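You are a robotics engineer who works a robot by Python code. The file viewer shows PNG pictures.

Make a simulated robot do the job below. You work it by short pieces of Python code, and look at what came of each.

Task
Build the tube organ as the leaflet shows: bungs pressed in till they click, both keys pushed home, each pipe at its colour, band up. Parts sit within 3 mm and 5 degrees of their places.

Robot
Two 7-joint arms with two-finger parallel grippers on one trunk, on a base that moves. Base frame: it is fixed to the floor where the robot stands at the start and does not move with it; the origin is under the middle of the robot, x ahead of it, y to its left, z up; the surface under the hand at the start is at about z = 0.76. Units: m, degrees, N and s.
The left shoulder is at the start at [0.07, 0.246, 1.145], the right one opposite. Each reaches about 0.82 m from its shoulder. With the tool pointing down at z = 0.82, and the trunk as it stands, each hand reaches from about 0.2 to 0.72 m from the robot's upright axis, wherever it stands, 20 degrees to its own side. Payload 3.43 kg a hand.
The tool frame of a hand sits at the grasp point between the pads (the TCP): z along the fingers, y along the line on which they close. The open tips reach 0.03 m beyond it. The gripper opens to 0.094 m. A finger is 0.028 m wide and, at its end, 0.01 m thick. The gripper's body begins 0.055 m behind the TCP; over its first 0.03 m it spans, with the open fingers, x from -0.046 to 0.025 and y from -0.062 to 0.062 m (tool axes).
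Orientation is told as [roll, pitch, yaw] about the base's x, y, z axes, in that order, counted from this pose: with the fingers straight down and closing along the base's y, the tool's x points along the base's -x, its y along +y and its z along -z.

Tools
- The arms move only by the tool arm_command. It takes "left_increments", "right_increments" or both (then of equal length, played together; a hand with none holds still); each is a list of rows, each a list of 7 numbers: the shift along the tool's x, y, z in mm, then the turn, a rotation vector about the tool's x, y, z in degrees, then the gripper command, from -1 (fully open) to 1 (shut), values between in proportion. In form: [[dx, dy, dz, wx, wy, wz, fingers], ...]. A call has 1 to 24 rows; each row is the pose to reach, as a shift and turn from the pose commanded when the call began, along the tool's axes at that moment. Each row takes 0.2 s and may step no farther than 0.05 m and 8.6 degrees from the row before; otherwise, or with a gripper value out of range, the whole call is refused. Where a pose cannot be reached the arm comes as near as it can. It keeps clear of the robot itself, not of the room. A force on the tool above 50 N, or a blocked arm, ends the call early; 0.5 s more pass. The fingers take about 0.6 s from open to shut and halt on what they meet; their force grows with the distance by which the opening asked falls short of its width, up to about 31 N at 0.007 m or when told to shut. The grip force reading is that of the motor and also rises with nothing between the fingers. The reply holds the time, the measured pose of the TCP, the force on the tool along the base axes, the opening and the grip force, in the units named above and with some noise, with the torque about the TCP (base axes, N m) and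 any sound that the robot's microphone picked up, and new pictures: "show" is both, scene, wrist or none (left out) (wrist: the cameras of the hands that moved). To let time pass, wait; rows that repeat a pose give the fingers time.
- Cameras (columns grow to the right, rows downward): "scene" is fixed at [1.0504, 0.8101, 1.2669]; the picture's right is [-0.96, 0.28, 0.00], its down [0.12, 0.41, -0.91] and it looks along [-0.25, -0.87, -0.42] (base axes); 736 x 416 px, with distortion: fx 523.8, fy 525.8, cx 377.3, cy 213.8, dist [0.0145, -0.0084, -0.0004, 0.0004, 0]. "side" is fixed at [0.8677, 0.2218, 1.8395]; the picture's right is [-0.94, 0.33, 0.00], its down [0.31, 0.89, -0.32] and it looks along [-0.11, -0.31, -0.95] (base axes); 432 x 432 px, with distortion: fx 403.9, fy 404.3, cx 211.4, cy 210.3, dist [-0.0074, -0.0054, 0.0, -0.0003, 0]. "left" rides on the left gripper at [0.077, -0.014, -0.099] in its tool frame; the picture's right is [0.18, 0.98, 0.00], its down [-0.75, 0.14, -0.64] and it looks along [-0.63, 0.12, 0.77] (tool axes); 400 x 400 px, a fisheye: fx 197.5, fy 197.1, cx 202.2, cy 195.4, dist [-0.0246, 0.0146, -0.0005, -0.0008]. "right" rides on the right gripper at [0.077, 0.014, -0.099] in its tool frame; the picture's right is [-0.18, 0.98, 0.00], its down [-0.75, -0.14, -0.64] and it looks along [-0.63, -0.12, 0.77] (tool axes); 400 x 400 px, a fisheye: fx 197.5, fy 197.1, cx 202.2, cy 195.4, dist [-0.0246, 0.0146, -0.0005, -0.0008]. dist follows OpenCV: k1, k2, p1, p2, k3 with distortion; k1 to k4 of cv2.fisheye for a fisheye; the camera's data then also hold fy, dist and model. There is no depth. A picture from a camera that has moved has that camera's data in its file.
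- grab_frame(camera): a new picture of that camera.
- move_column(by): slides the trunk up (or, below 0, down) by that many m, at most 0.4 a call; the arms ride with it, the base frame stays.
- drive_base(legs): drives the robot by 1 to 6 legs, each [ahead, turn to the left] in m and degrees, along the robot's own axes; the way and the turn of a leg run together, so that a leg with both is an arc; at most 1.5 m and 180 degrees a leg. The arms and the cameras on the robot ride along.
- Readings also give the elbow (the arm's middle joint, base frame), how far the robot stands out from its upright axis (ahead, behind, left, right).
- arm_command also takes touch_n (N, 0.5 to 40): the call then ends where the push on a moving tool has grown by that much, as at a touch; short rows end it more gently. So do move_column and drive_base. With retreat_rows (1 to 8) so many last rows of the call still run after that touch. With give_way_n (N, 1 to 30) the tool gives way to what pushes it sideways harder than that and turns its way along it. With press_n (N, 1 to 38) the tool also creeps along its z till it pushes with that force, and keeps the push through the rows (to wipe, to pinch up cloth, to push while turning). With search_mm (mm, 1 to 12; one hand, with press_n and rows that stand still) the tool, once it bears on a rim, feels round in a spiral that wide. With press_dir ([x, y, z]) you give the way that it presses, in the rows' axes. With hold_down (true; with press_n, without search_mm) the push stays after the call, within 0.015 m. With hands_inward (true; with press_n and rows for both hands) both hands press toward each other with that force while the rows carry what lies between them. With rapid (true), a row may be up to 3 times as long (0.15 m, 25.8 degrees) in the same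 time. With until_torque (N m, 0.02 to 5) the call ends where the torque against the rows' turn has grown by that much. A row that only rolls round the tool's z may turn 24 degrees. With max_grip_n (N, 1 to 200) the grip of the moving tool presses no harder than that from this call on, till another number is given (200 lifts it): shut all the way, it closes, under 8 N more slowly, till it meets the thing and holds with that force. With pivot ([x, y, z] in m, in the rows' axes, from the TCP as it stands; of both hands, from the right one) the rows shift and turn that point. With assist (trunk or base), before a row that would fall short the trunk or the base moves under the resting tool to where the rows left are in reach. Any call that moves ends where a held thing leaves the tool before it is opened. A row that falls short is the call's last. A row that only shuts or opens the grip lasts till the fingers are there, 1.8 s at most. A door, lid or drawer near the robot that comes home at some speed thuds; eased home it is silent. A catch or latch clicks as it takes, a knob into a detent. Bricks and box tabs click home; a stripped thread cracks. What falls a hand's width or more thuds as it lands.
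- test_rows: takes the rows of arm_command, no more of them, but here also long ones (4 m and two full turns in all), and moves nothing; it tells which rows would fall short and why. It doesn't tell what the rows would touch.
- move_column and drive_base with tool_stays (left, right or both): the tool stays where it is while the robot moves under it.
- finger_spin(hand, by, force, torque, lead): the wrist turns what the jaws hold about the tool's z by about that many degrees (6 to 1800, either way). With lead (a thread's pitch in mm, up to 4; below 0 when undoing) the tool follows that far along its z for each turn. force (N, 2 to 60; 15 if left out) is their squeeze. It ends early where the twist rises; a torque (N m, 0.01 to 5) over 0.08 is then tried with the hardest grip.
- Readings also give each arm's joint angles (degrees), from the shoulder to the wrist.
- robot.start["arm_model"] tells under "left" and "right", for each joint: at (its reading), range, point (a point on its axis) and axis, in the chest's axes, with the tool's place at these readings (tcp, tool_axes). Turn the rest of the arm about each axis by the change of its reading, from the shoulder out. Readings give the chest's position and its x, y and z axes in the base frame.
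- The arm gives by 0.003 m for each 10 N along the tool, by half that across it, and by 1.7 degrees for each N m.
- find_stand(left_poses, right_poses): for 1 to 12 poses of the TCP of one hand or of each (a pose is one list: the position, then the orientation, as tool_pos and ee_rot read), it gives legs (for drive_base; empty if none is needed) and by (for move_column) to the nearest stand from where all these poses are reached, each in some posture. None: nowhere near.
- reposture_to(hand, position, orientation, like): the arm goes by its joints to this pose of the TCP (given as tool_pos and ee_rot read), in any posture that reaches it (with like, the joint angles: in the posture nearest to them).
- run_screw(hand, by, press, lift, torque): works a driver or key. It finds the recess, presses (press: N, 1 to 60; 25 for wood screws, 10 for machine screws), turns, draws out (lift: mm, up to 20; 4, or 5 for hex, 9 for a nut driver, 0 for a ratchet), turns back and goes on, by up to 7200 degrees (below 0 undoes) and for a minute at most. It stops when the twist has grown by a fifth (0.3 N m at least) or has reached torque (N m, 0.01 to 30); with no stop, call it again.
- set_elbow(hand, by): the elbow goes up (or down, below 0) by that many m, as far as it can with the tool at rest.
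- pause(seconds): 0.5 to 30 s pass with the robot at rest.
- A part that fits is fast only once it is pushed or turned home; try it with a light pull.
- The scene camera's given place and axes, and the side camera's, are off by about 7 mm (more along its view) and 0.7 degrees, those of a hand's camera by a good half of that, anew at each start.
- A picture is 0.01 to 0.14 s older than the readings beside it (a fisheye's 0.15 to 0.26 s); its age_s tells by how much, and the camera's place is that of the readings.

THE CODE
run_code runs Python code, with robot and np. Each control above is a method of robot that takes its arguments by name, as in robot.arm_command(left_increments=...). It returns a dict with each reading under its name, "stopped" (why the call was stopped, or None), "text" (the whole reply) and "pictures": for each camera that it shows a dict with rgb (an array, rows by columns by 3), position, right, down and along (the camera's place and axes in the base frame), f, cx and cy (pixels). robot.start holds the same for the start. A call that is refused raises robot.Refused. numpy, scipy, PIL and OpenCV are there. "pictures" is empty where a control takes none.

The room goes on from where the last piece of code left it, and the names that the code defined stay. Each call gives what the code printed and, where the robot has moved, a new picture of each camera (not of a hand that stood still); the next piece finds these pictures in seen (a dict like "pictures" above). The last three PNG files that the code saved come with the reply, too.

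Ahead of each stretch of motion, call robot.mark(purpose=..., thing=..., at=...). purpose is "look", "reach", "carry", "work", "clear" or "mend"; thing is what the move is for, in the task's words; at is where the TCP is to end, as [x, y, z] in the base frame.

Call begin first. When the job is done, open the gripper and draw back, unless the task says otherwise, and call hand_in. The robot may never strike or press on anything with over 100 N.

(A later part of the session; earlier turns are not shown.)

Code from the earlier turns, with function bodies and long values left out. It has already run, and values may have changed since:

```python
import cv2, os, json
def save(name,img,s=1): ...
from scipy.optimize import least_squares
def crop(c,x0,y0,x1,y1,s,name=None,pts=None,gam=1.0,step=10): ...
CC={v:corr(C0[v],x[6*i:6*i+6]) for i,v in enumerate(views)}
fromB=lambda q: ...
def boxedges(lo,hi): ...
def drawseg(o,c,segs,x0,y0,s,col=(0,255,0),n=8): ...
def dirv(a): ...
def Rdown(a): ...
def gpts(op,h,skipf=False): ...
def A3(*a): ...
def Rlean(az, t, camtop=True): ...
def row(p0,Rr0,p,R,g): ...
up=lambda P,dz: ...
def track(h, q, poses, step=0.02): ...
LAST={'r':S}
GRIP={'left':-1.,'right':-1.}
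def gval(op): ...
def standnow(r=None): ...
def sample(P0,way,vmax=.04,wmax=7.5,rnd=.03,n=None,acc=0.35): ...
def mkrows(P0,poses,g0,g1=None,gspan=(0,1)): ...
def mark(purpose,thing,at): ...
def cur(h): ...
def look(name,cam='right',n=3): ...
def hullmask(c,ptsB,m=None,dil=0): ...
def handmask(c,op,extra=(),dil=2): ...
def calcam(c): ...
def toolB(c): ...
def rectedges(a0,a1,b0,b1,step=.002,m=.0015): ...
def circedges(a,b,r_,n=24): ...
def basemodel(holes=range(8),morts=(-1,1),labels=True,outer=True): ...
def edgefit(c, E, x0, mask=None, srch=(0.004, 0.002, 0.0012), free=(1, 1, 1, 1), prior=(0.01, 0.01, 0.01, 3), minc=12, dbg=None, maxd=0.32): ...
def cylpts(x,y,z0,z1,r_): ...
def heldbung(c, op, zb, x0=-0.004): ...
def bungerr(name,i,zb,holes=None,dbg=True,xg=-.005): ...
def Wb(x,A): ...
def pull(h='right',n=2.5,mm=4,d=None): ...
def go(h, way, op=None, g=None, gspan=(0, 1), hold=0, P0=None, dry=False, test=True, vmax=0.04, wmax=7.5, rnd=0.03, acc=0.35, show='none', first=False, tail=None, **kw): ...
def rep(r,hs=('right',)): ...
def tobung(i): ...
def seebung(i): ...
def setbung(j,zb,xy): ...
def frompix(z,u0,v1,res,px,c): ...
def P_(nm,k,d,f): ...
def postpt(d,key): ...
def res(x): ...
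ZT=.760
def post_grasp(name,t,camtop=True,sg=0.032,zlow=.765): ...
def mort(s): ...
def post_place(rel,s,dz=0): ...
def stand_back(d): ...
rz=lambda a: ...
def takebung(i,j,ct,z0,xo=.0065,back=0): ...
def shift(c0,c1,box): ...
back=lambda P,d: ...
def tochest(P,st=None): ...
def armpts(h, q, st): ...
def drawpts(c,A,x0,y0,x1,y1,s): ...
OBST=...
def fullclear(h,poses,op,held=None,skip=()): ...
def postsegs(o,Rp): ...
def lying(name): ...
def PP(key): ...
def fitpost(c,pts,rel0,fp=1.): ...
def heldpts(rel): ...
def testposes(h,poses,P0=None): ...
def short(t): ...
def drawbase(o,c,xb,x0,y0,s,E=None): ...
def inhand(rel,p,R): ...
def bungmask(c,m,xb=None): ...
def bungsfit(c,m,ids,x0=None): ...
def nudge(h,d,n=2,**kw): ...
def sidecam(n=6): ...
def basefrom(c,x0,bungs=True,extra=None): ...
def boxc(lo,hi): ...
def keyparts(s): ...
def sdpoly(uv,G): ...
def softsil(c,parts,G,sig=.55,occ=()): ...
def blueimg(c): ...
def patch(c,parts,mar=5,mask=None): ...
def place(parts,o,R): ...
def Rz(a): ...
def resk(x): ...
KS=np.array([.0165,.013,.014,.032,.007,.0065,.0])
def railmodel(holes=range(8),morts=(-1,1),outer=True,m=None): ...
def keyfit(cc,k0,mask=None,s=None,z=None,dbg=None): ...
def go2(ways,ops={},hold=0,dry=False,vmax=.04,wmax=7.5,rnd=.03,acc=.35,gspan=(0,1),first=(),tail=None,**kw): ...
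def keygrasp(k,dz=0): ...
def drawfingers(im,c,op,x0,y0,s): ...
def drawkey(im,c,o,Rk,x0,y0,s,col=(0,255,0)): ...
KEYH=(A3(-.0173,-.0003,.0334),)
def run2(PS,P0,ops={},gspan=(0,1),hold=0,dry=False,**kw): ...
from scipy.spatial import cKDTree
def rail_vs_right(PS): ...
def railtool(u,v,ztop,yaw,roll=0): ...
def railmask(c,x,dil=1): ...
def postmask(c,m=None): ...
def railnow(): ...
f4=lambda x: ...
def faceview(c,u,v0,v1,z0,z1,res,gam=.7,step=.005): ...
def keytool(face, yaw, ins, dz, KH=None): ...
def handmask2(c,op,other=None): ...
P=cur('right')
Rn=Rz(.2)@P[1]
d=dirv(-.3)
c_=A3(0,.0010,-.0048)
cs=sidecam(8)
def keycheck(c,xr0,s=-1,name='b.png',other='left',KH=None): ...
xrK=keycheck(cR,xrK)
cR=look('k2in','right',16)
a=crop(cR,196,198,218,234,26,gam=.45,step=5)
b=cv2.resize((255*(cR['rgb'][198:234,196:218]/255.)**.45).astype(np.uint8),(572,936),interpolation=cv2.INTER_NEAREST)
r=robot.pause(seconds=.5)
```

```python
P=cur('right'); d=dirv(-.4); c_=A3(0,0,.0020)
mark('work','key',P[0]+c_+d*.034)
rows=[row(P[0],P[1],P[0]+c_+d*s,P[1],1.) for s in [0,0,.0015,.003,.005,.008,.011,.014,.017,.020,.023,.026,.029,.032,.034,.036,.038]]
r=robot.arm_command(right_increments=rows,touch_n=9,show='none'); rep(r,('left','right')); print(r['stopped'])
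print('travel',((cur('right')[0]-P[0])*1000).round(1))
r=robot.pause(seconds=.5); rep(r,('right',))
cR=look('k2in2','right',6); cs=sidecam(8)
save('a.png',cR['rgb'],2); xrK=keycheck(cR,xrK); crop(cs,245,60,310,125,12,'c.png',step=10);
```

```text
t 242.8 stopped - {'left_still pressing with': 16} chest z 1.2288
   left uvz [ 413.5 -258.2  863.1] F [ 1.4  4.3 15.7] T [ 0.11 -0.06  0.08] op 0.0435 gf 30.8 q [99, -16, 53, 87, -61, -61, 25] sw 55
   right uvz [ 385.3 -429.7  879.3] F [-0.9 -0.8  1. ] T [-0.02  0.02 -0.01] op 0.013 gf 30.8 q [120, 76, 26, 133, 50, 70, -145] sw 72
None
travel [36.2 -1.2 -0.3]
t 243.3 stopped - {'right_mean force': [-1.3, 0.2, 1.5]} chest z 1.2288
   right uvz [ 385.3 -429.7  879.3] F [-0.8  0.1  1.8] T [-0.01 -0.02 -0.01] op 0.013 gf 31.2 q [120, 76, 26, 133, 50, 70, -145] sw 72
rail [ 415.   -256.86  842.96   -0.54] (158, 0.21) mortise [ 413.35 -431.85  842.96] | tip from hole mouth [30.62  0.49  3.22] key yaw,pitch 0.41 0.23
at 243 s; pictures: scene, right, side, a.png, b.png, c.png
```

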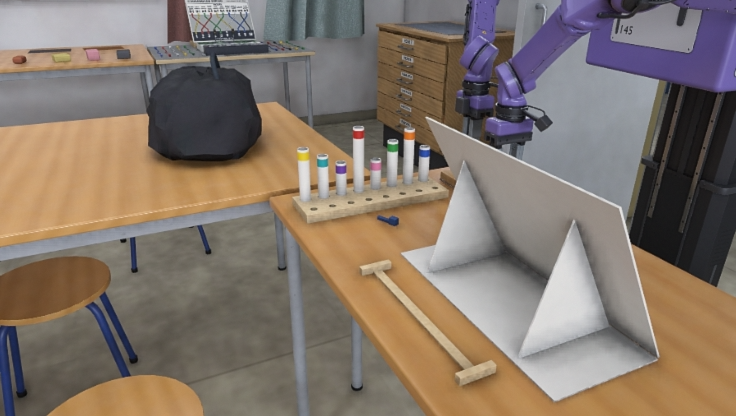

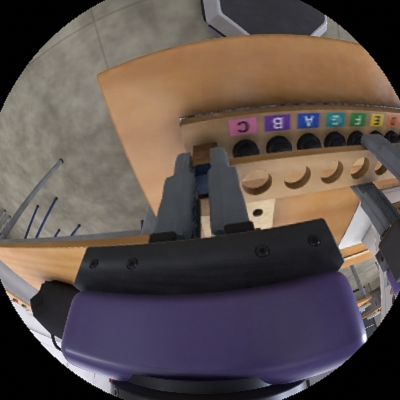

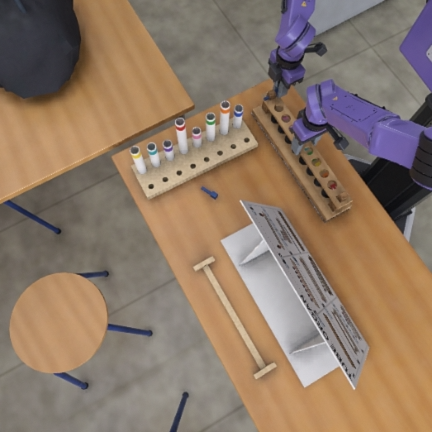

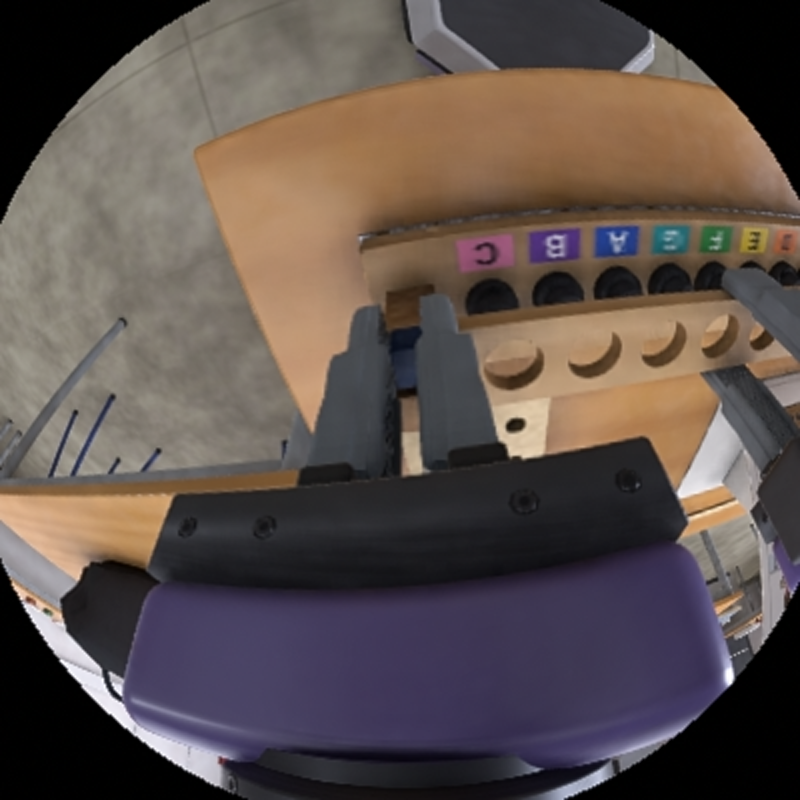

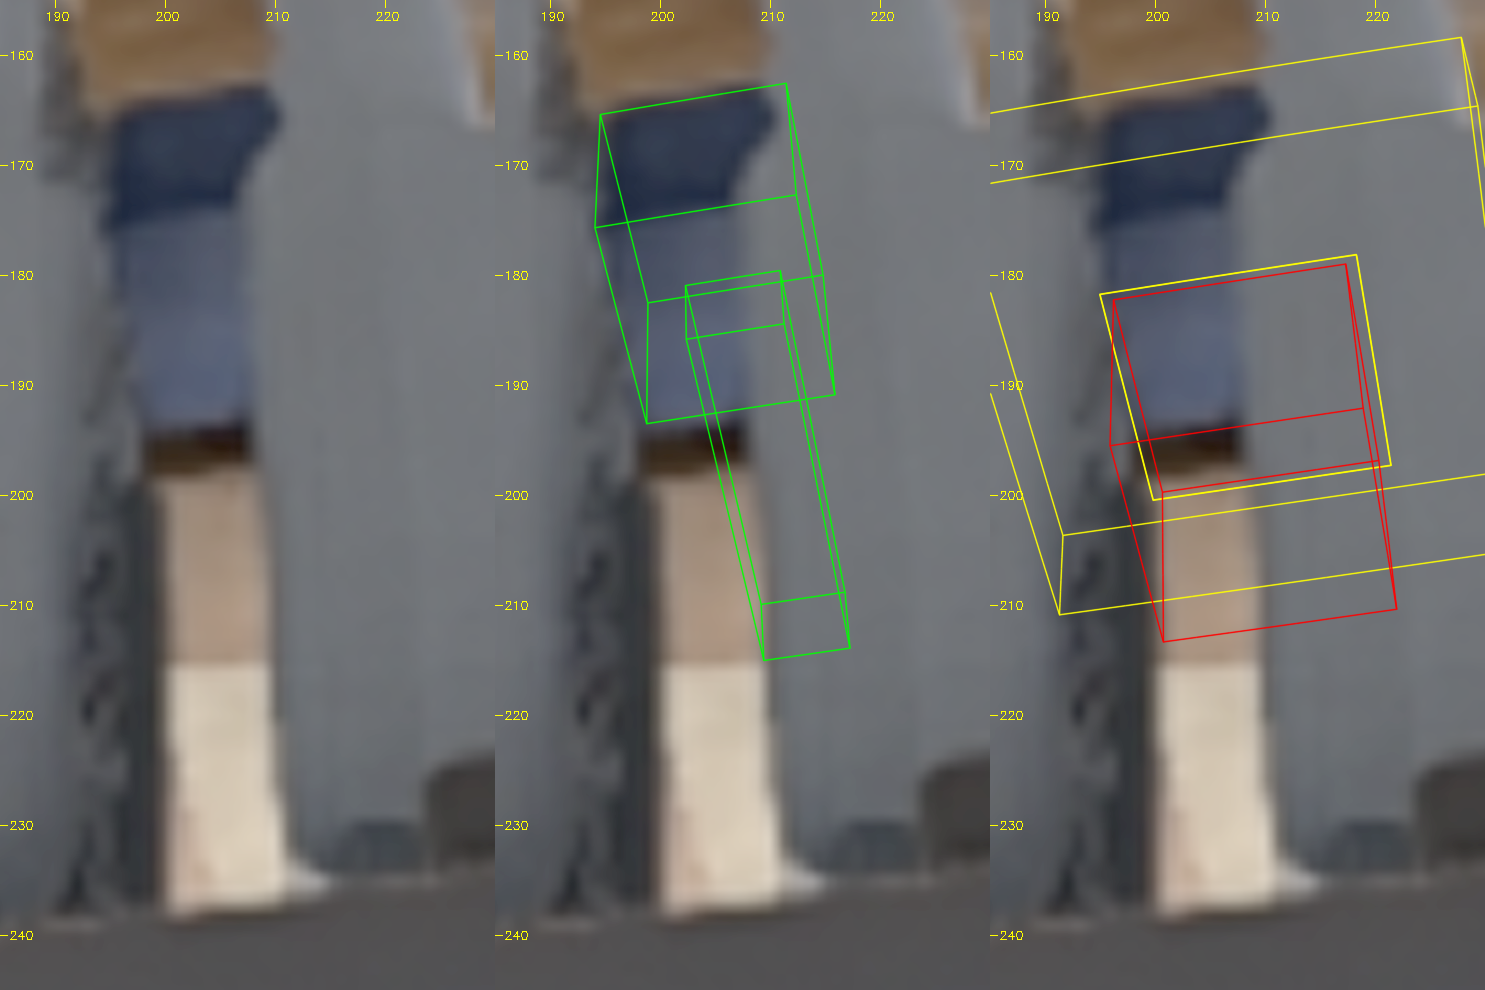

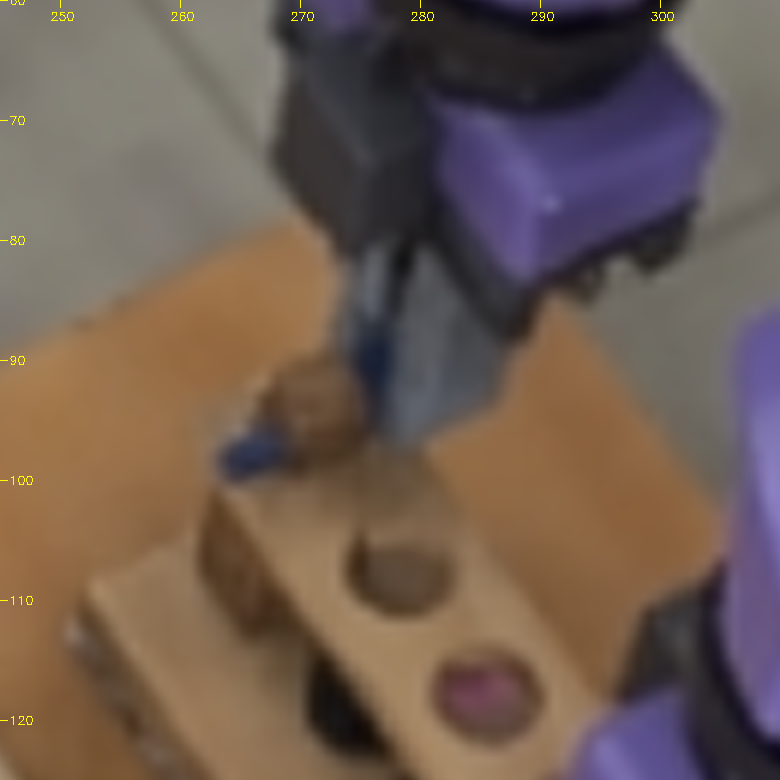

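```python
P=cur('right'); d=dirv(-.4)
mark('work','key',P[0]+d*.003)
rows=[row(P[0],P[1],P[0]+d*s,P[1],1.) for s in np.arange(1,9)*.001]
r=robot.arm_command(right_increments=rows,touch_n=8,show='none'); rep(r,('left','right')); print(r['stopped'])
print('travel',((cur('right')[0]-P[0])*1000).round(1))
r=robot.pause(seconds=.5); rep(r,('left','right'))
cR=look('k2in3','right',6); cs=sidecam(8)
xrK=keycheck(cR,xrK); crop(cs,245,60,310,125,12,'c.png',step=10);
```

```text
t 245.0 stopped stopped in row 6 (right hand): the force on the tool changed by as much as was asked; the commanded pose now l {'left_still pressing with': 16} chest z 1.2288
   left uvz [ 413.8 -258.1  863.1] F [ 2.9  2.1 15.8] T [ 0.08 -0.04  0.13] op 0.0435 gf 31.0 q [99, -16, 53, 87, -61, -61, 25] sw 55
   right uvz [ 387.6 -430.   879.6] F [-3.1 -1.   1.3] T [-0.02  0.07  0.01] op 0.013 gf 31.2 q [120, 75, 26, 132, 52, 70, -145] sw 71
stopped in row 6 (right hand): the force on the tool changed by as much as was asked; the commanded pose now lies on the row's line, as far along as the tool got
travel [1.3 0.8 0.8]
t 245.5 stopped - {'left_mean force': [2.2, 2.2, 14.8], 'left_still pressing with': 16, 'right_mean force': [-3.2, 0.6, 1.8]} chest z 1.2288
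   left uvz [ 413.7 -258.1  863.1] F [ 3.4  1.6 15.2] T [ 0.07 -0.07  0.16] op 0.0435 gf 31.3 q [99, -16, 53, 87, -61, -61, 25] sw 55
   right uvz [ 387.1 -430.2  879.4] F [-3.   0.2  1.2] T [0.01 0.05 0.02] op 0.013 gf 31.0 q [120, 76, 26, 133, 51, 70, -145] sw 71
rail [ 415.93 -255.41  843.98   -0.47] (165, 0.2) mortise [ 414.49 -430.41  843.98] | tip from hole mouth [31.15  0.67  2.25] key yaw,pitch 0.33 -0.04
at 246 s; pictures: scene, side, b.png, c.png
```

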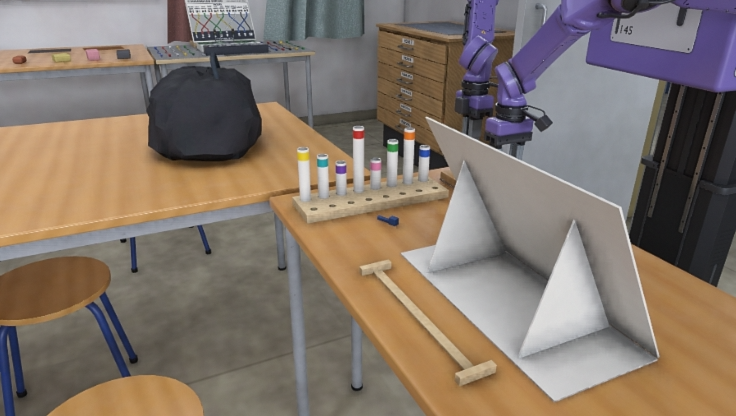

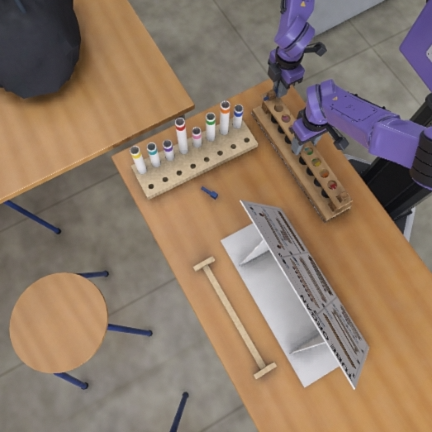

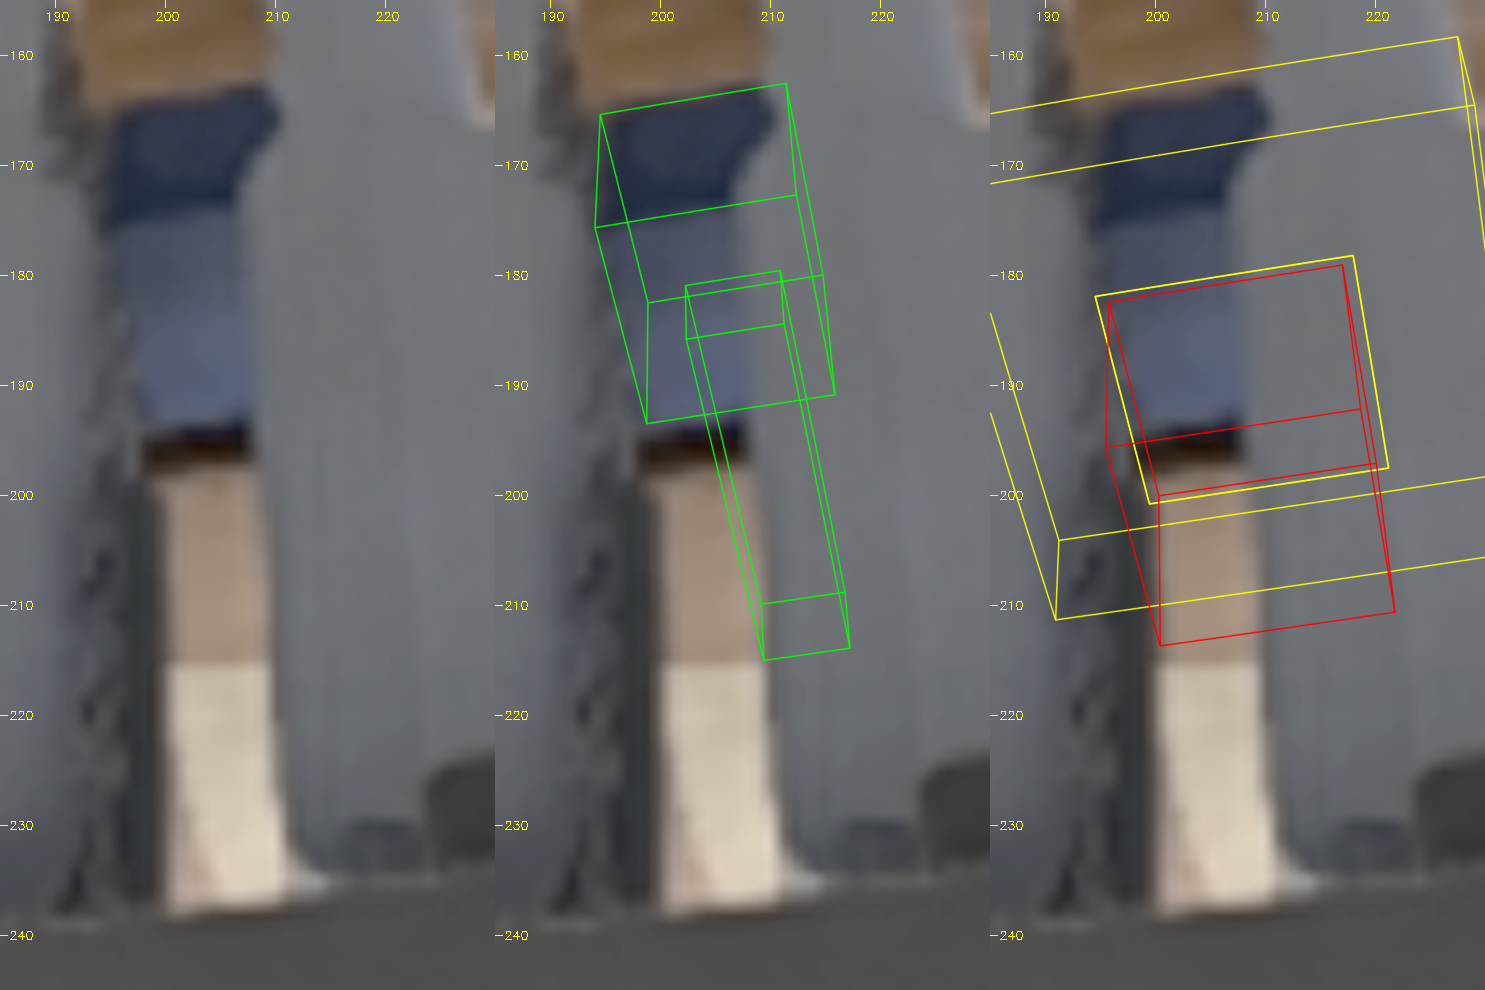

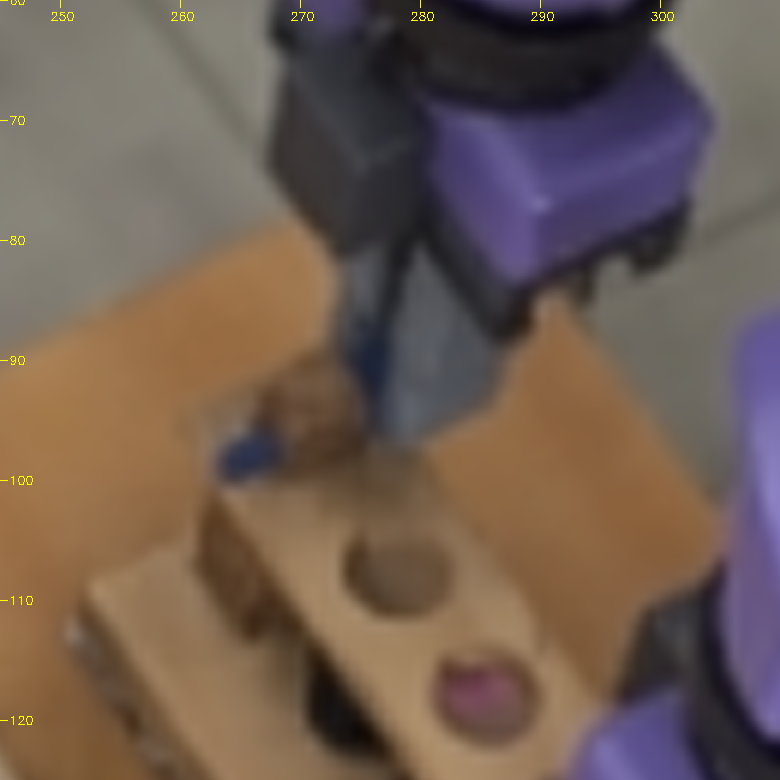

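```python
P=cur('right'); mark('work','key',P[0]-d*.002)
rows=[row(P[0],P[1],P[0]-d*s,P[1],1.) for s in [.001,.002,.003,.003,.003]]
r=robot.arm_command(right_increments=rows,touch_n=7,show='none'); rep(r,('left','right')); print(r['stopped'])
print('travel',((cur('right')[0]-P[0])*1000).round(1))
cR=look('k2pull','right',6); xrK=keycheck(cR,xrK)
save('a.png',np.hstack([crop(CC['k2in3'],185,155,230,245,11,gam=.6),crop(cR,185,155,230,245,11,gam=.6)]))
```

```text
t 246.7 stopped - {'left_mean force': [1.2, 2.4, 15.4], 'left_still pressing with': 16, 'right_mean force': [1.6, -0.7, 3.6]} chest z 1.2288
   left uvz [ 413.6 -258.1  863.1] F [ 1.6  3.2 15.5] T [ 0.18 -0.09  0.12] op 0.0435 gf 31.8 q [99, -16, 53, 88, -61, -61, 25] sw 55
   right uvz [ 384.9 -430.7  879.8] F [ 1.1 -0.9  2.9] T [-0.02 -0.11  0.03] op 0.013 gf 31.5 q [120, 76, 25, 133, 50, 70, -144] sw 72
None
travel [-2.1 -1.   0.2]
rail [ 414.72 -256.12  843.18   -0.37] (161, 0.25) mortise [ 413.6  -431.11  843.18] | tip from hole mouth [30.22  0.21  3.67] key yaw,pitch 0.22 0.41
at 247 s; pictures: scene, side, b.png, a.png
```

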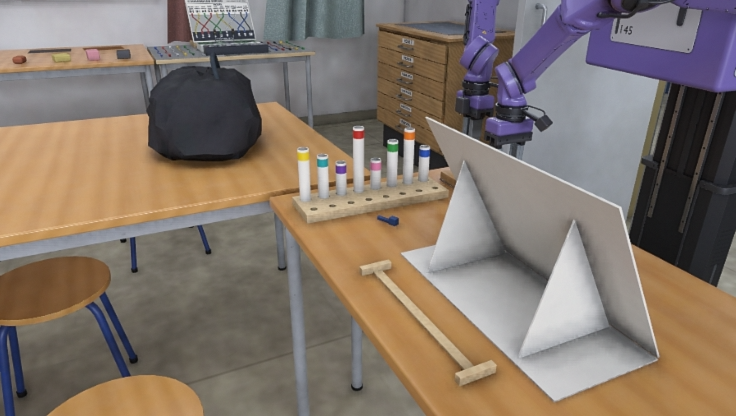

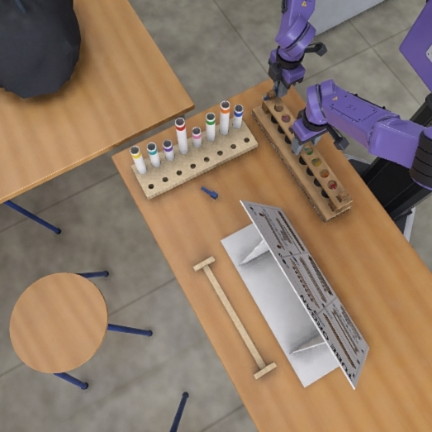

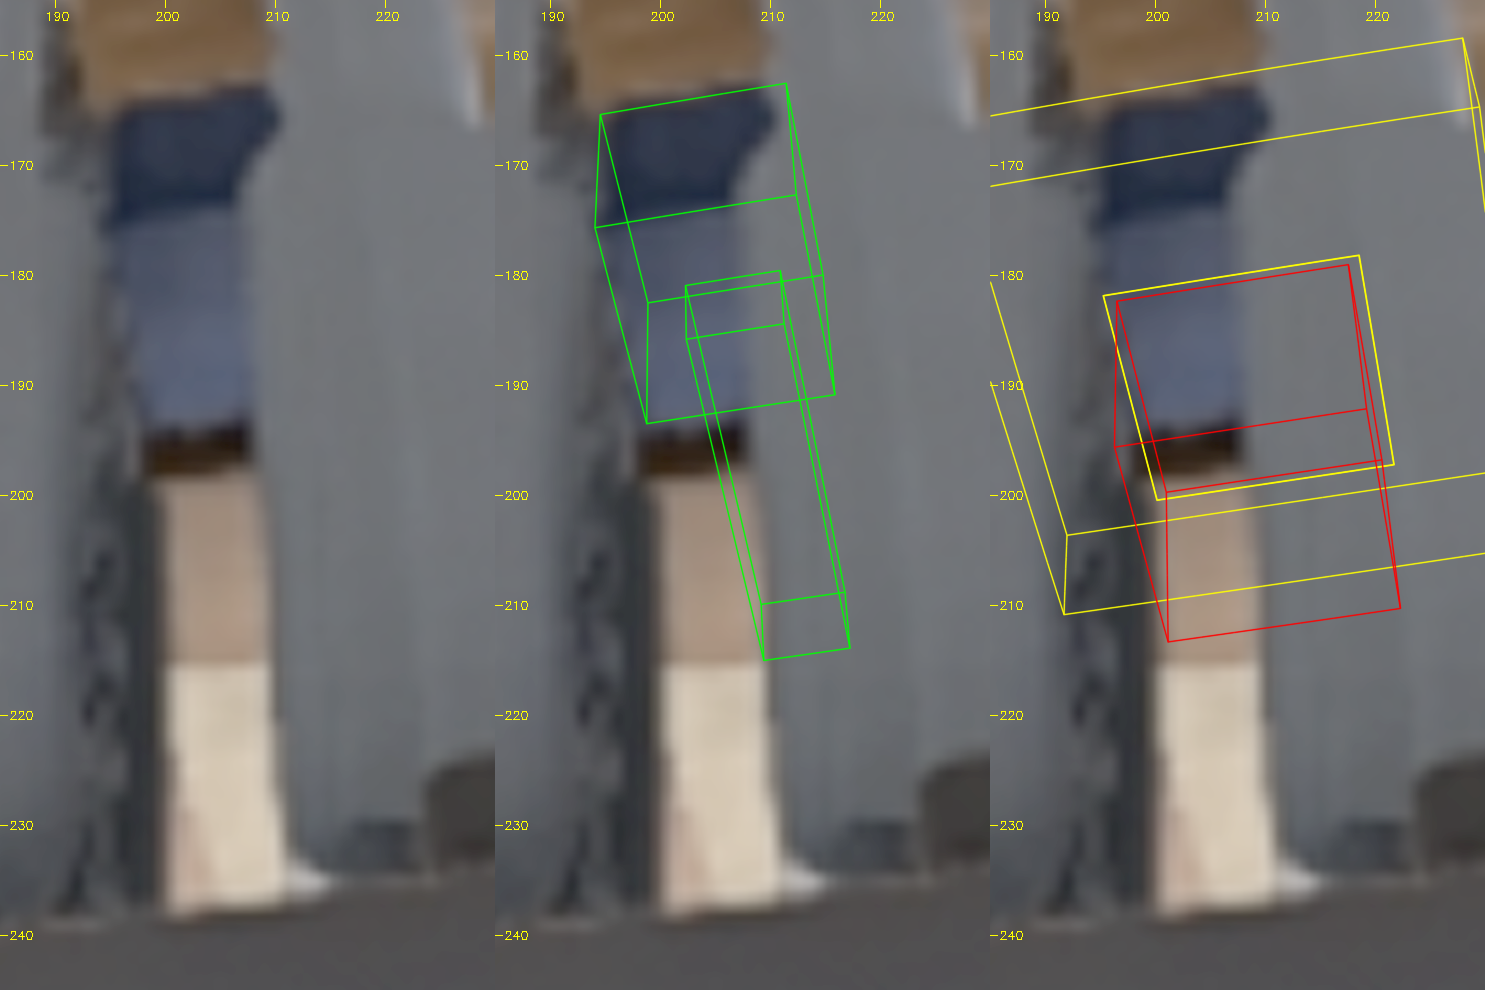

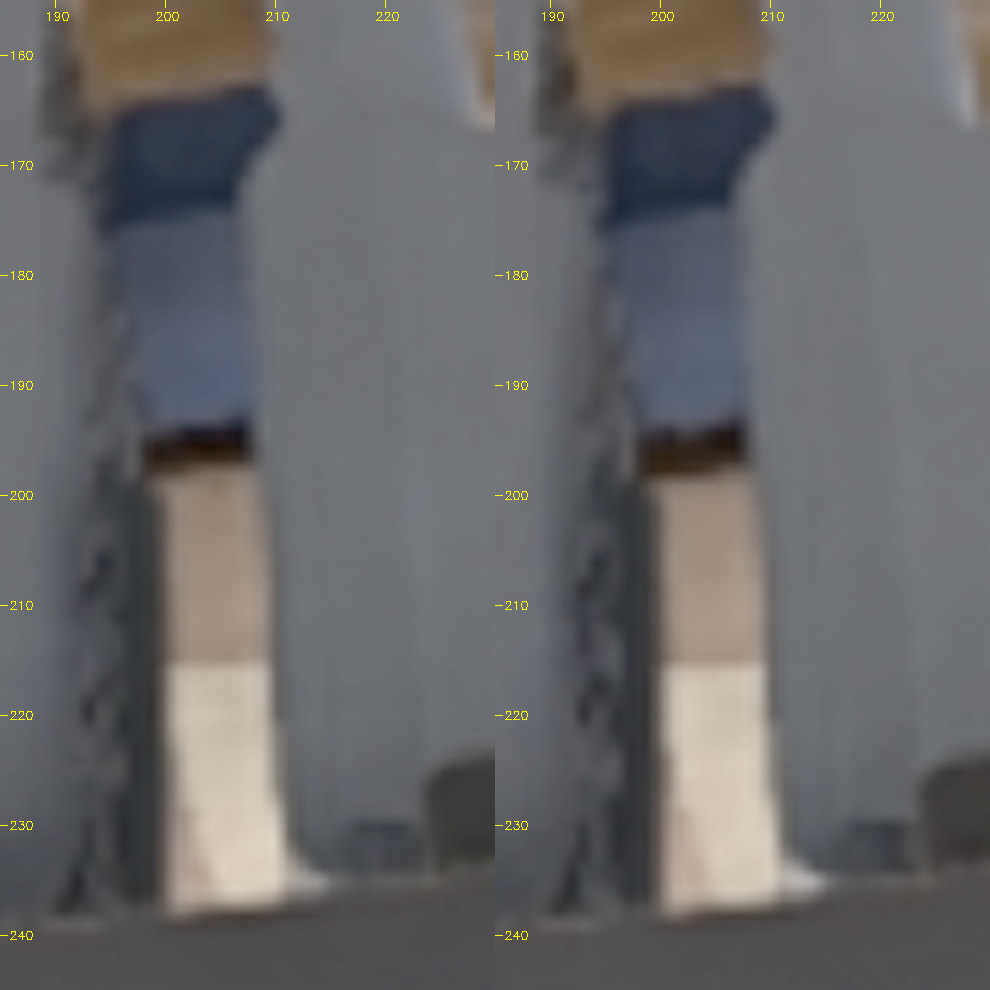

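```python
OBST['key0']=((0.386,-0.439,0.843),(0.437,-0.425,0.858))
k1=np.array([.6915,-.282,-63.9])
P0={h:cur(h) for h in ('left','right')}
PARK=(A3(.47,.05,.99),Rlean(-100,35,False))
wL=[up(P0['left'],.075),(A3(.43,-.12,.98),Rlean(-93,12,False)),PARK]
wR=[up(P0['right'],.07),(A3(.50,-.37,.96),Rdown(160)),keygrasp(k1,.10),keygrasp(k1,.024)]
PS=go2({'left':wL,'right':wR},ops={'left':.062,'right':.028},first=('left','right'),hold=2,dry=True,rnd=.04)
fullclear('left',PS['left'],.062); fullclear('right',PS['right'],.028)
st=standnow(); QL=track('left',LAST['r']['left_joint angles'],[tochest(P,st) for P in PS['left']]); QR=track('right',LAST['r']['right_joint angles'],[tochest(P,st) for P in PS['right']])
def armall(h,q,P,op): return np.vstack([armpts(h,q[:7],standnow()).reshape(-1,3),gpts(op,h)@P[1].T+P[0]])
print([round(cKDTree(armall('left',a,pa,.062)).query(armall('right',b,pb,.028))[0].min()*1000) for a,b,pa,pb in zip(QL,QR,PS['left'],PS['right'])])
```

```text
18 rows every row is in reach
{'arm': {}, 'hand': {'rail': (8, 0)}} end q [111.  76.  53. 127. -48. -61. -45.] sw [55. 55. 58. 67. 77.] err 0.0
{'arm': {}, 'hand': {'leaf': (7, 12), 'table': (28, 14), 'post0': (6, 0), 'rail': (20, 0), 'key0': (7, 0)}} end q [  80.    7.   59.   43.   88.   72. -106.] sw [74. 71. 64. 63. 63.] err 0.0
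[73, 73, 69, 71, 87, 93, 94, 110, 135, 153, 176, 198, 217, 230, 237]
at 247 s; pictures: scene, side
```

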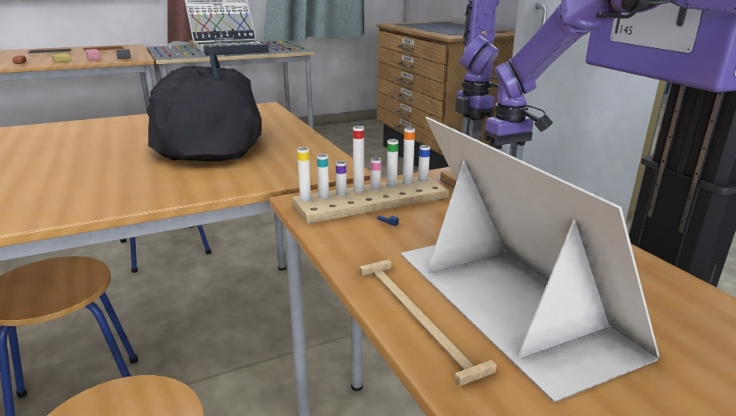

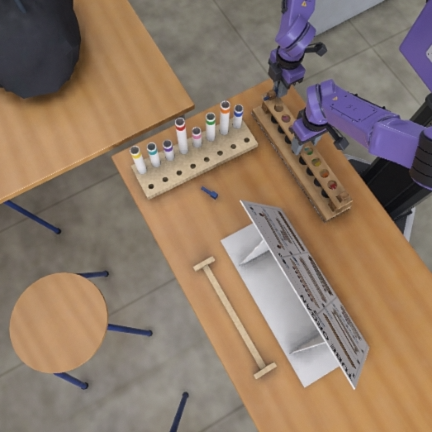

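```python
def keygrasp2(k,dz=0): return (A3(k[0],k[1],ZT+.0345+dz)-dirv(k[2])*.016,Rdown(k[2]))
wL=[up(P0['left'],.075),(A3(.43,-.12,.98),Rlean(-93,12,False)),PARK]
wR=[(P0['right'][0]+[0,0,.07],Rdown(172)),(A3(.47,-.385,.975),Rdown(100)),(A3(.58,-.32,.95),Rdown(20)),(keygrasp2(k1,.09)[0],Rdown(-52)),keygrasp2(k1,.024)]
psR=sample(P0['right'],wR,.035,13.5,.05); psL=sample(P0['left'],wL,.035,7.5,.04); n=len(psR); print(n,len(psL)); psL=psL+[psL[-1]]*(n-len(psL))
fullclear('left',psL,.062); fullclear('right',psR,.028)
QL=track('left',LAST['r']['left_joint angles'],[tochest(P,st) for P in psL]); QR=track('right',LAST['r']['right_joint angles'],[tochest(P,st) for P in psR])
print([round(cKDTree(armall('left',a,pa,.062)).query(armall('right',b,pb,.028))[0].min()*1000) for a,b,pa,pb in zip(QL,QR,psL,psR)])
run2({'left':psL,'right':psR},P0,dry=True)
nxt=[keygrasp2(k1),keygrasp2(k1,.1),(A3(.50,-.19,.93),Rdown(-25)),(A3(.36,-.10,.925),Rdown(0)),(A3(.345,-.08,.88),Rdown(0)),(A3(.39,-.08,.878),Rdown(0)),(A3(.39,-.08,.95),Rdown(0))]
print(robot.test_rows(right_increments=[row(*P0['right'],p,R,0) for p,R in wR+nxt],left_increments=[row(*P0['left'],p,R,0) for p,R in wL+[wL[-1]]*9])['text'])
```

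```text
22 13
{'arm': {}, 'hand': {'rail': (8, 0)}} end q [111.  76.  53. 127. -48. -61. -45.] sw [55. 55. 60. 73. 79. 79. 79. 79.] err 0.0
{'arm': {}, 'hand': {'table': (28, 21), 'post0': (7, 0), 'rail': (19, 0), 'key0': (7, 0)}} end q [76.  9. 69. 43. 76. 76. 74.] sw [74. 78. 72. 70. 69. 70. 72. 74.] err 0.0
[73, 74, 79, 101, 110, 117, 136, 167, 198, 236, 271, 299, 296, 290, 283, 280, 284, 287, 287, 291, 290, 288]
22 rows right hand would fall short: row 16, 17, 18, 19, 20, 21, 22 (row 16: joint 7 at its end (1 is at the shoulder); short by 0.011 m and 154.0 degrees; another posture of the arm reaches the last pose; with assist the robot looks for a place from which the rows are in reach)
right hand would fall short: row 4, 5, 6, 7, 8, 9 (row 4: joint 7 at its end (1 is at the shoulder); short by 0.053 m and 113.0 degrees; the last pose is in reach with the trunk moved by -0.35 m; with assist the robot looks for a place from which the rows are in reach)
at 247 s; pictures: scene, side
```

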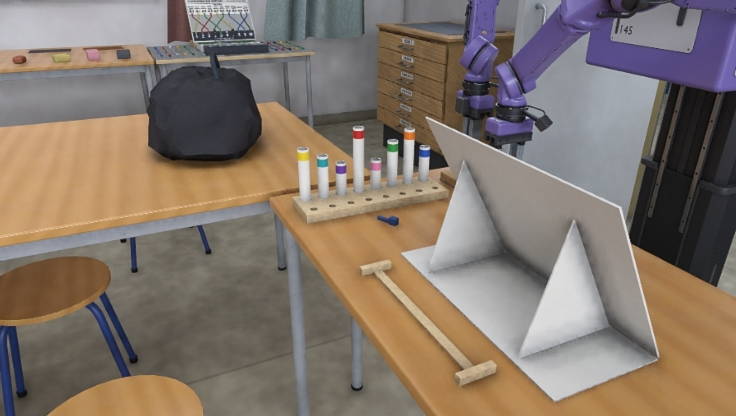

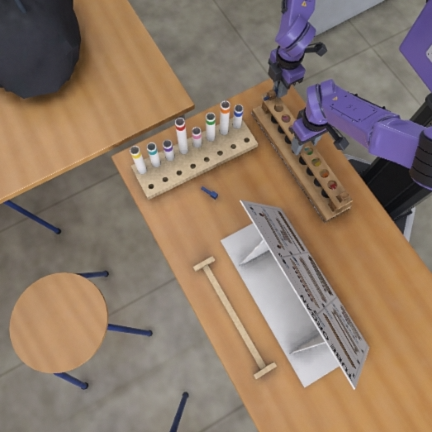

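```python
def unwrap(rows):
    rows=[list(r_) for r_ in rows]; prev=np.zeros(3)
    for r_ in rows:
        w=np.array(r_[3:6]); n_=np.linalg.norm(w)
        if n_>60:
            alt=w*(1-360/n_)
            if np.linalg.norm(alt-prev)<np.linalg.norm(w-prev): w=alt
        r_[3:6]=[float(a) for a in w.round(3)]; prev=w
    return rows
_mk=mkrows if 'mkrows0' not in globals() else mkrows0
mkrows0=_mk
def mkrows(P0,poses,g0,g1=None,gspan=(0,1)): return unwrap(mkrows0(P0,poses,g0,g1,gspan))
def testposes(h,poses,P0=None):
    P0=P0 or cur(h); return robot.test_rows(**{h+'_increments':unwrap([row(P0[0],P0[1],p,R,GRIP[h]) for p,R in poses])})['text']
run2({'left':psL,'right':psR},P0,dry=True)
def test2(L,Rr):
    n=max(len(L),len(Rr)); pad=lambda w:list(w)+[w[-1]]*(n-len(w))
    return robot.test_rows(right_increments=unwrap([row(*P0['right'],p,R,0) for p,R in pad(Rr)]),left_increments=unwrap([row(*P0['left'],p,R,0) for p,R in pad(L)]))['text']
for zz in (.925,.905):
    nxt=[keygrasp2(k1),keygrasp2(k1,.1),(A3(.50,-.19,zz),Rdown(-25)),(A3(.40,-.15,zz),Rdown(-5)),(A3(.345,-.11,zz-.01),Rdown(0)),(A3(.345,-.08,.882),Rdown(0)),(A3(.39,-.08,.878),Rdown(0)),(A3(.39,-.08,.91),Rdown(0)),(A3(.42,-.15,.92),Rdown(0))]
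    print(len(wR),test2(wL,wR+nxt))
    wR1=[up(P0['right'],.07),(A3(.50,-.37,.96),Rdown(160)),keygrasp(k1,.10),keygrasp(k1,.024)]
    nxt=[keygrasp(k1),keygrasp(k1,.1),(A3(.50,-.22,zz),Rdown(155)),(A3(.40,-.15,zz),Rdown(175)),(A3(.345,-.11,zz-.01),Rdown(180)),(A3(.345,-.08,.882),Rdown(180)),(A3(.39,-.08,.878),Rdown(180)),(A3(.39,-.08,.91),Rdown(180)),(A3(.42,-.15,.92),Rdown(180))]
    print(len(wR1),test2(wL,wR1+nxt))
```

```text
22 rows every row is in reach
5 every row is in reach
4 every row is in reach
5 every row is in reach
4 every row is in reach
at 247 s; pictures: scene, side
```

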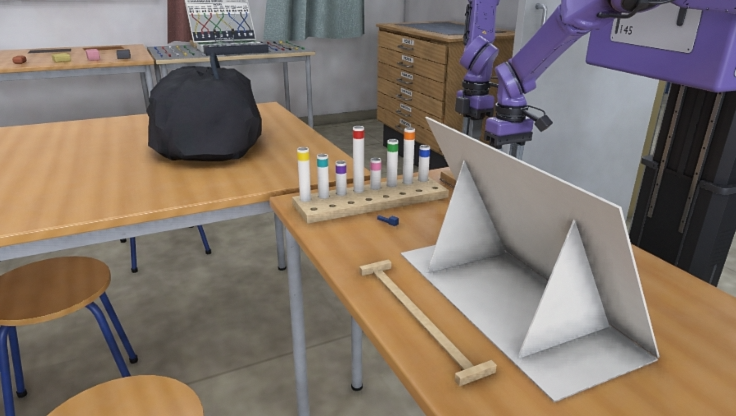

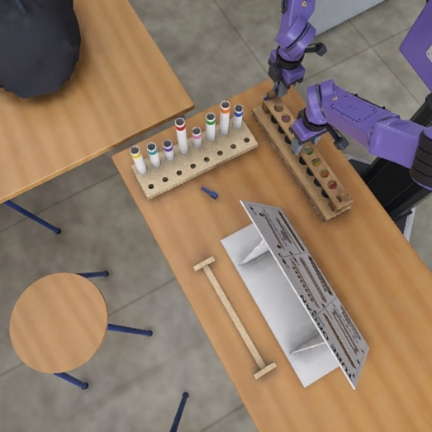

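```python
mark('clear','rail',PARK[0])
gl,gr=gval(.062),gval(.028)
r=robot.arm_command(left_increments=[[0,0,0,0,0,0,gl]],right_increments=[[0,0,0,0,0,0,gr]],show='none'); GRIP.update(left=gl,right=gr); rep(r,('left','right'))
assert r['left_opening']>.055 and r['right_opening']>.024
cR=look('k2rel','right',5); crop(cR,160,130,260,245,8,'b.png',gam=.6)
P0={h:cur(h) for h in ('left','right')}
wL=[up(P0['left'],.075),(A3(.43,-.12,.98),Rlean(-93,12,False)),PARK]
wR=[(P0['right'][0]+[-.002,0,.07],Rdown(172)),(A3(.47,-.385,.975),Rdown(100)),(A3(.58,-.32,.95),Rdown(20)),(keygrasp2(k1,.09)[0],Rdown(-52)),keygrasp2(k1,.026)]
psR=sample(P0['right'],wR,.035,13.5,.045); psL=sample(P0['left'],wL,.035,7.5,.04); print(len(psR))
mark('reach','key',wR[-1][0])
r=run2({'left':psL,'right':psR},P0,hold=24-len(psR),rapid=True)
cL=look('park','left',5); cR=look('K1H','right',5)
save('a.png',np.hstack([cL['rgb'],cR['rgb']]),2)
```

```text
t 248.3 stopped - {'left_mean force': [0.1, 0.4, 2.5], 'right_mean force': [0.1, 0.1, 0.7]} chest z 1.2289
   left uvz [ 413.3 -259.3  856.8] F [-0.1 -0.5  0.2] T [ 0.    0.   -0.01] op 0.0616 gf 0.1 q [98, -16, 53, 87, -61, -60, 26] sw 55
   right uvz [ 384.1 -430.   878.8] F [-0.3  0.1 -0.1] T [-0.   -0.01 -0.02] op 0.0278 gf 0.1 q [120, 76, 25, 133, 49, 70, -144] sw 72
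22
t 253.2 stopped - {'left_mean force': [-0.5, -0.1, 0.1], 'right_mean force': [0.2, -0.2, 0.1]} chest z 1.2305
   left uvz [472.9  51.6 991.4] F [-0.  -0.3 -0.3] T [ 0.01 -0.01 -0.01] op 0.0616 gf 0.0 q [110, 76, 53, 126, -48, -62, -46] sw 79
   right uvz [ 687.1 -264.7  821.9] F [ 0.7 -0.7  0. ] T [-0.03  0.01 -0.01] op 0.0278 gf 0.1 q [76, 9, 69, 43, 76, 76, 74] sw 74
       left cam-pose [471.4  53.2 990.8] off aim [1.4 3.2 0.8] [ 0.15  0.26 -0.21]
       right cam-pose [ 685.6 -266.   822.1] off aim [1.1 1.6 1.6] [-0.04 -0.28  0.07]
at 253 s; pictures: scene, right, left, side, b.png, a.png
```

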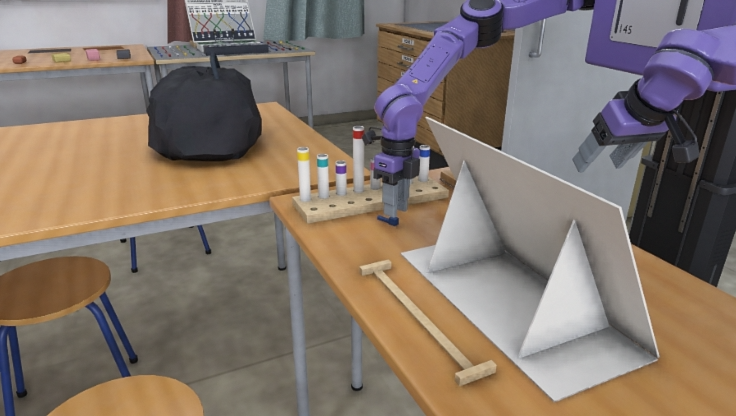

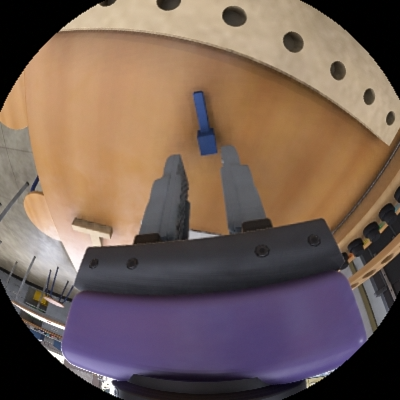

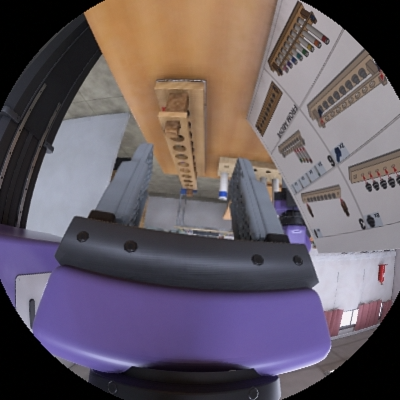

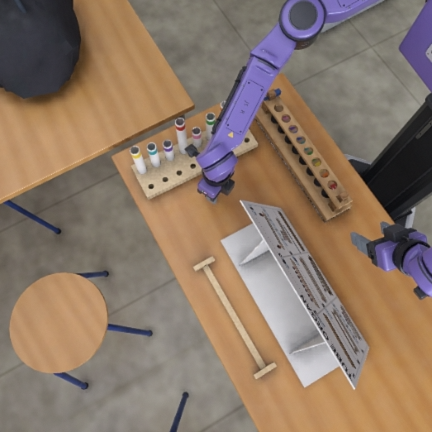

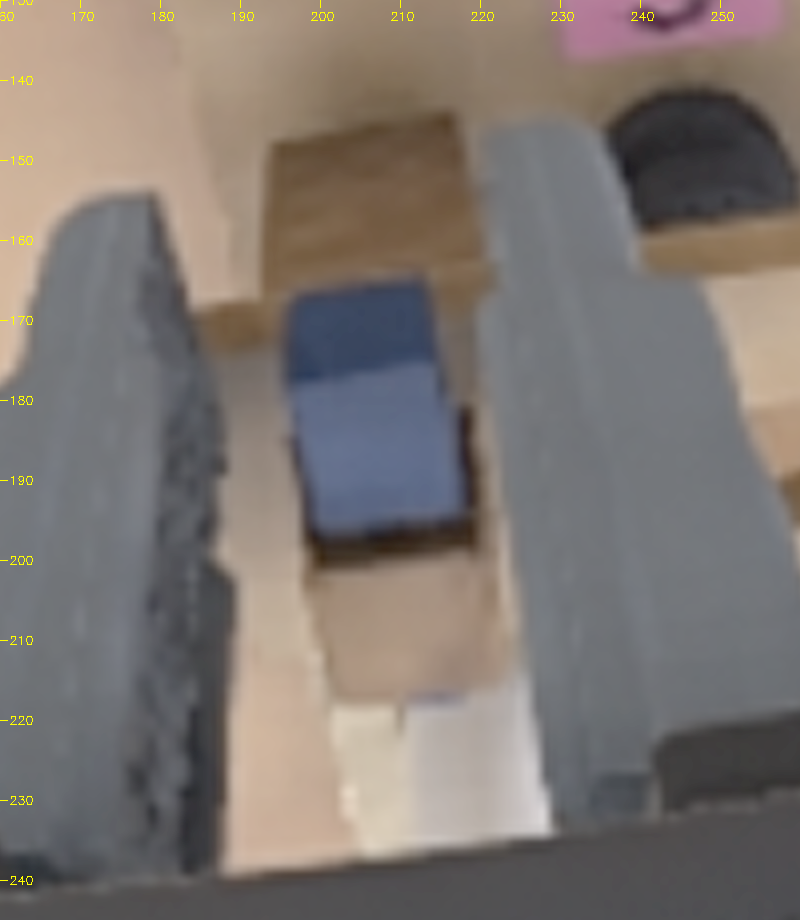

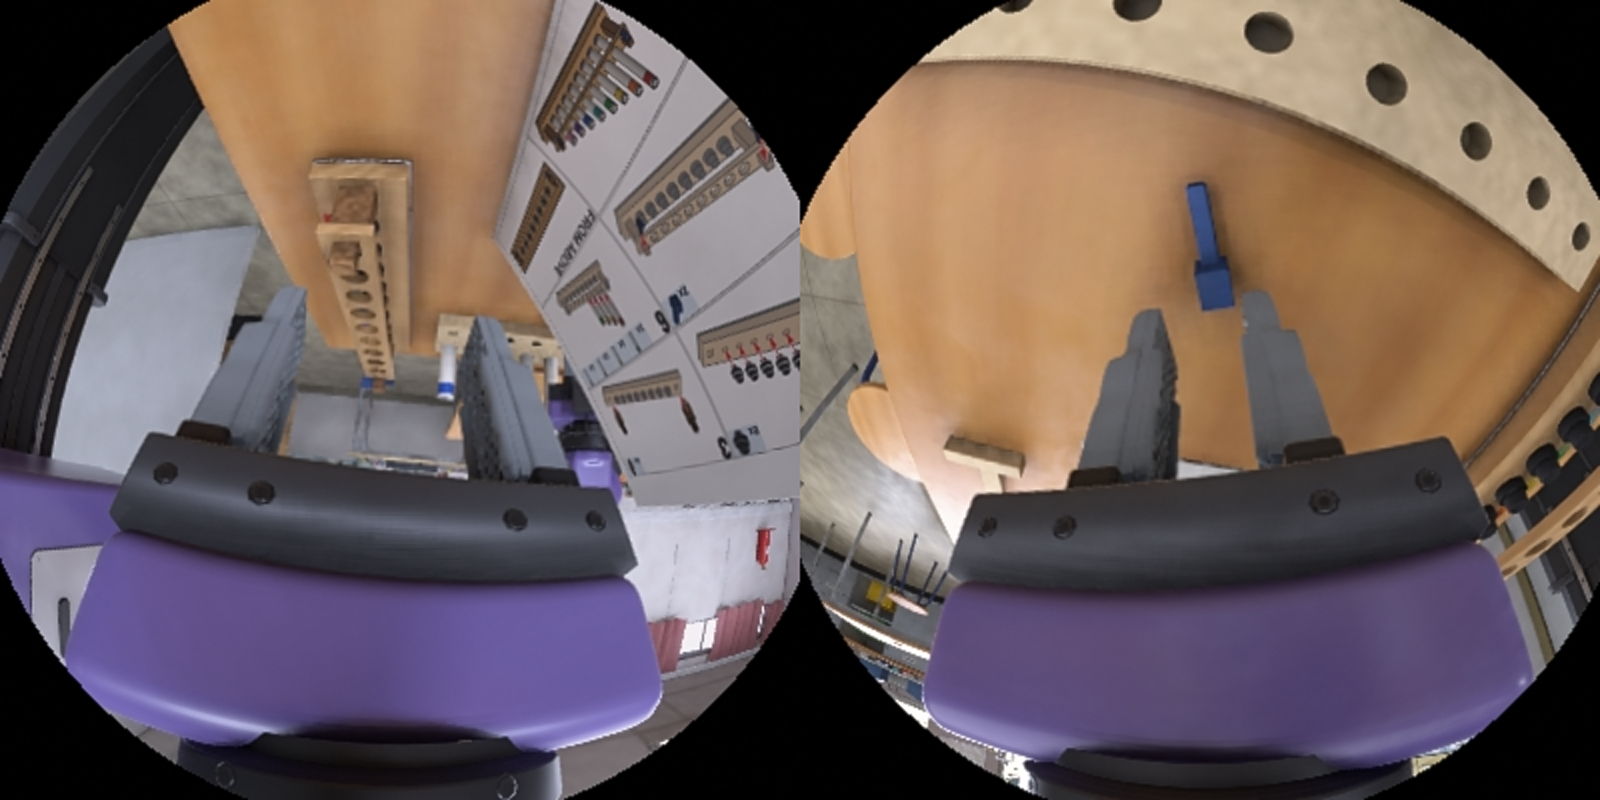

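```python
cR=look('K1H','right',10); mR=handmask(cR,.0278,dil=1)
views=[('K1H',np.array([.6915,-.282,-63.9]),mR),('K2H',np.array([.809,-.2468,-67.4]),handmask(CC['K2H'],.028,dil=1)),('K2H',np.array([.692,-.282,-63.7]),None),('K2C',np.array([.6906,-.281,-63.9]),None),('K2far',np.array([.809,-.248,-68.]),None)]
V=[]
for nm,k,mk in views:
    k=keyfit(CC[nm],k,mk); V.append((CC[nm],k,patch(CC[nm],place(keyparts(KS),A3(k[0],k[1],ZT),Rz(k[2])),6,mk)))
def resk(x):
    s=np.r_[x[:6],0]; return np.concatenate([softsil(cc,place(keyparts(s),A3(x[6+3*i],x[7+3*i],ZT),Rz(x[8+3*i])),G)-t for i,(cc,k,(G,t,_)) in enumerate(V)])
sol=least_squares(resk,np.r_[KS[:6],np.concatenate([v[1] for v in V])],x_scale=np.r_[[.001]*6,[.001,.001,1]*len(V)],loss='soft_l1',f_scale=.2)
print((sol.x[:6]*1000).round(1)); print(sol.x[6:].reshape(-1,3)*[1000,1000,1])
k1=keyfit(cR,k1,mR,dbg='a.png'); print(k1*[1000,1000,1], f4(toolB(cR)[0]))
crop(cR,185,85,230,160,12,'b.png',gam=.6);
```

```text
[17.2 13.6 14.5 33.   7.9  5.9]
[[ 688.571 -283.139  -64.311]
 [ 809.179 -247.079  -67.882]
 [ 692.203 -282.139  -64.947]
 [ 690.824 -281.245  -65.512]
 [ 809.44  -247.942  -67.742]]
[ 688.529 -282.914  -64.172] [ 685.61 -266.01  822.15]
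at 253 s; pictures: a.png, b.png
```

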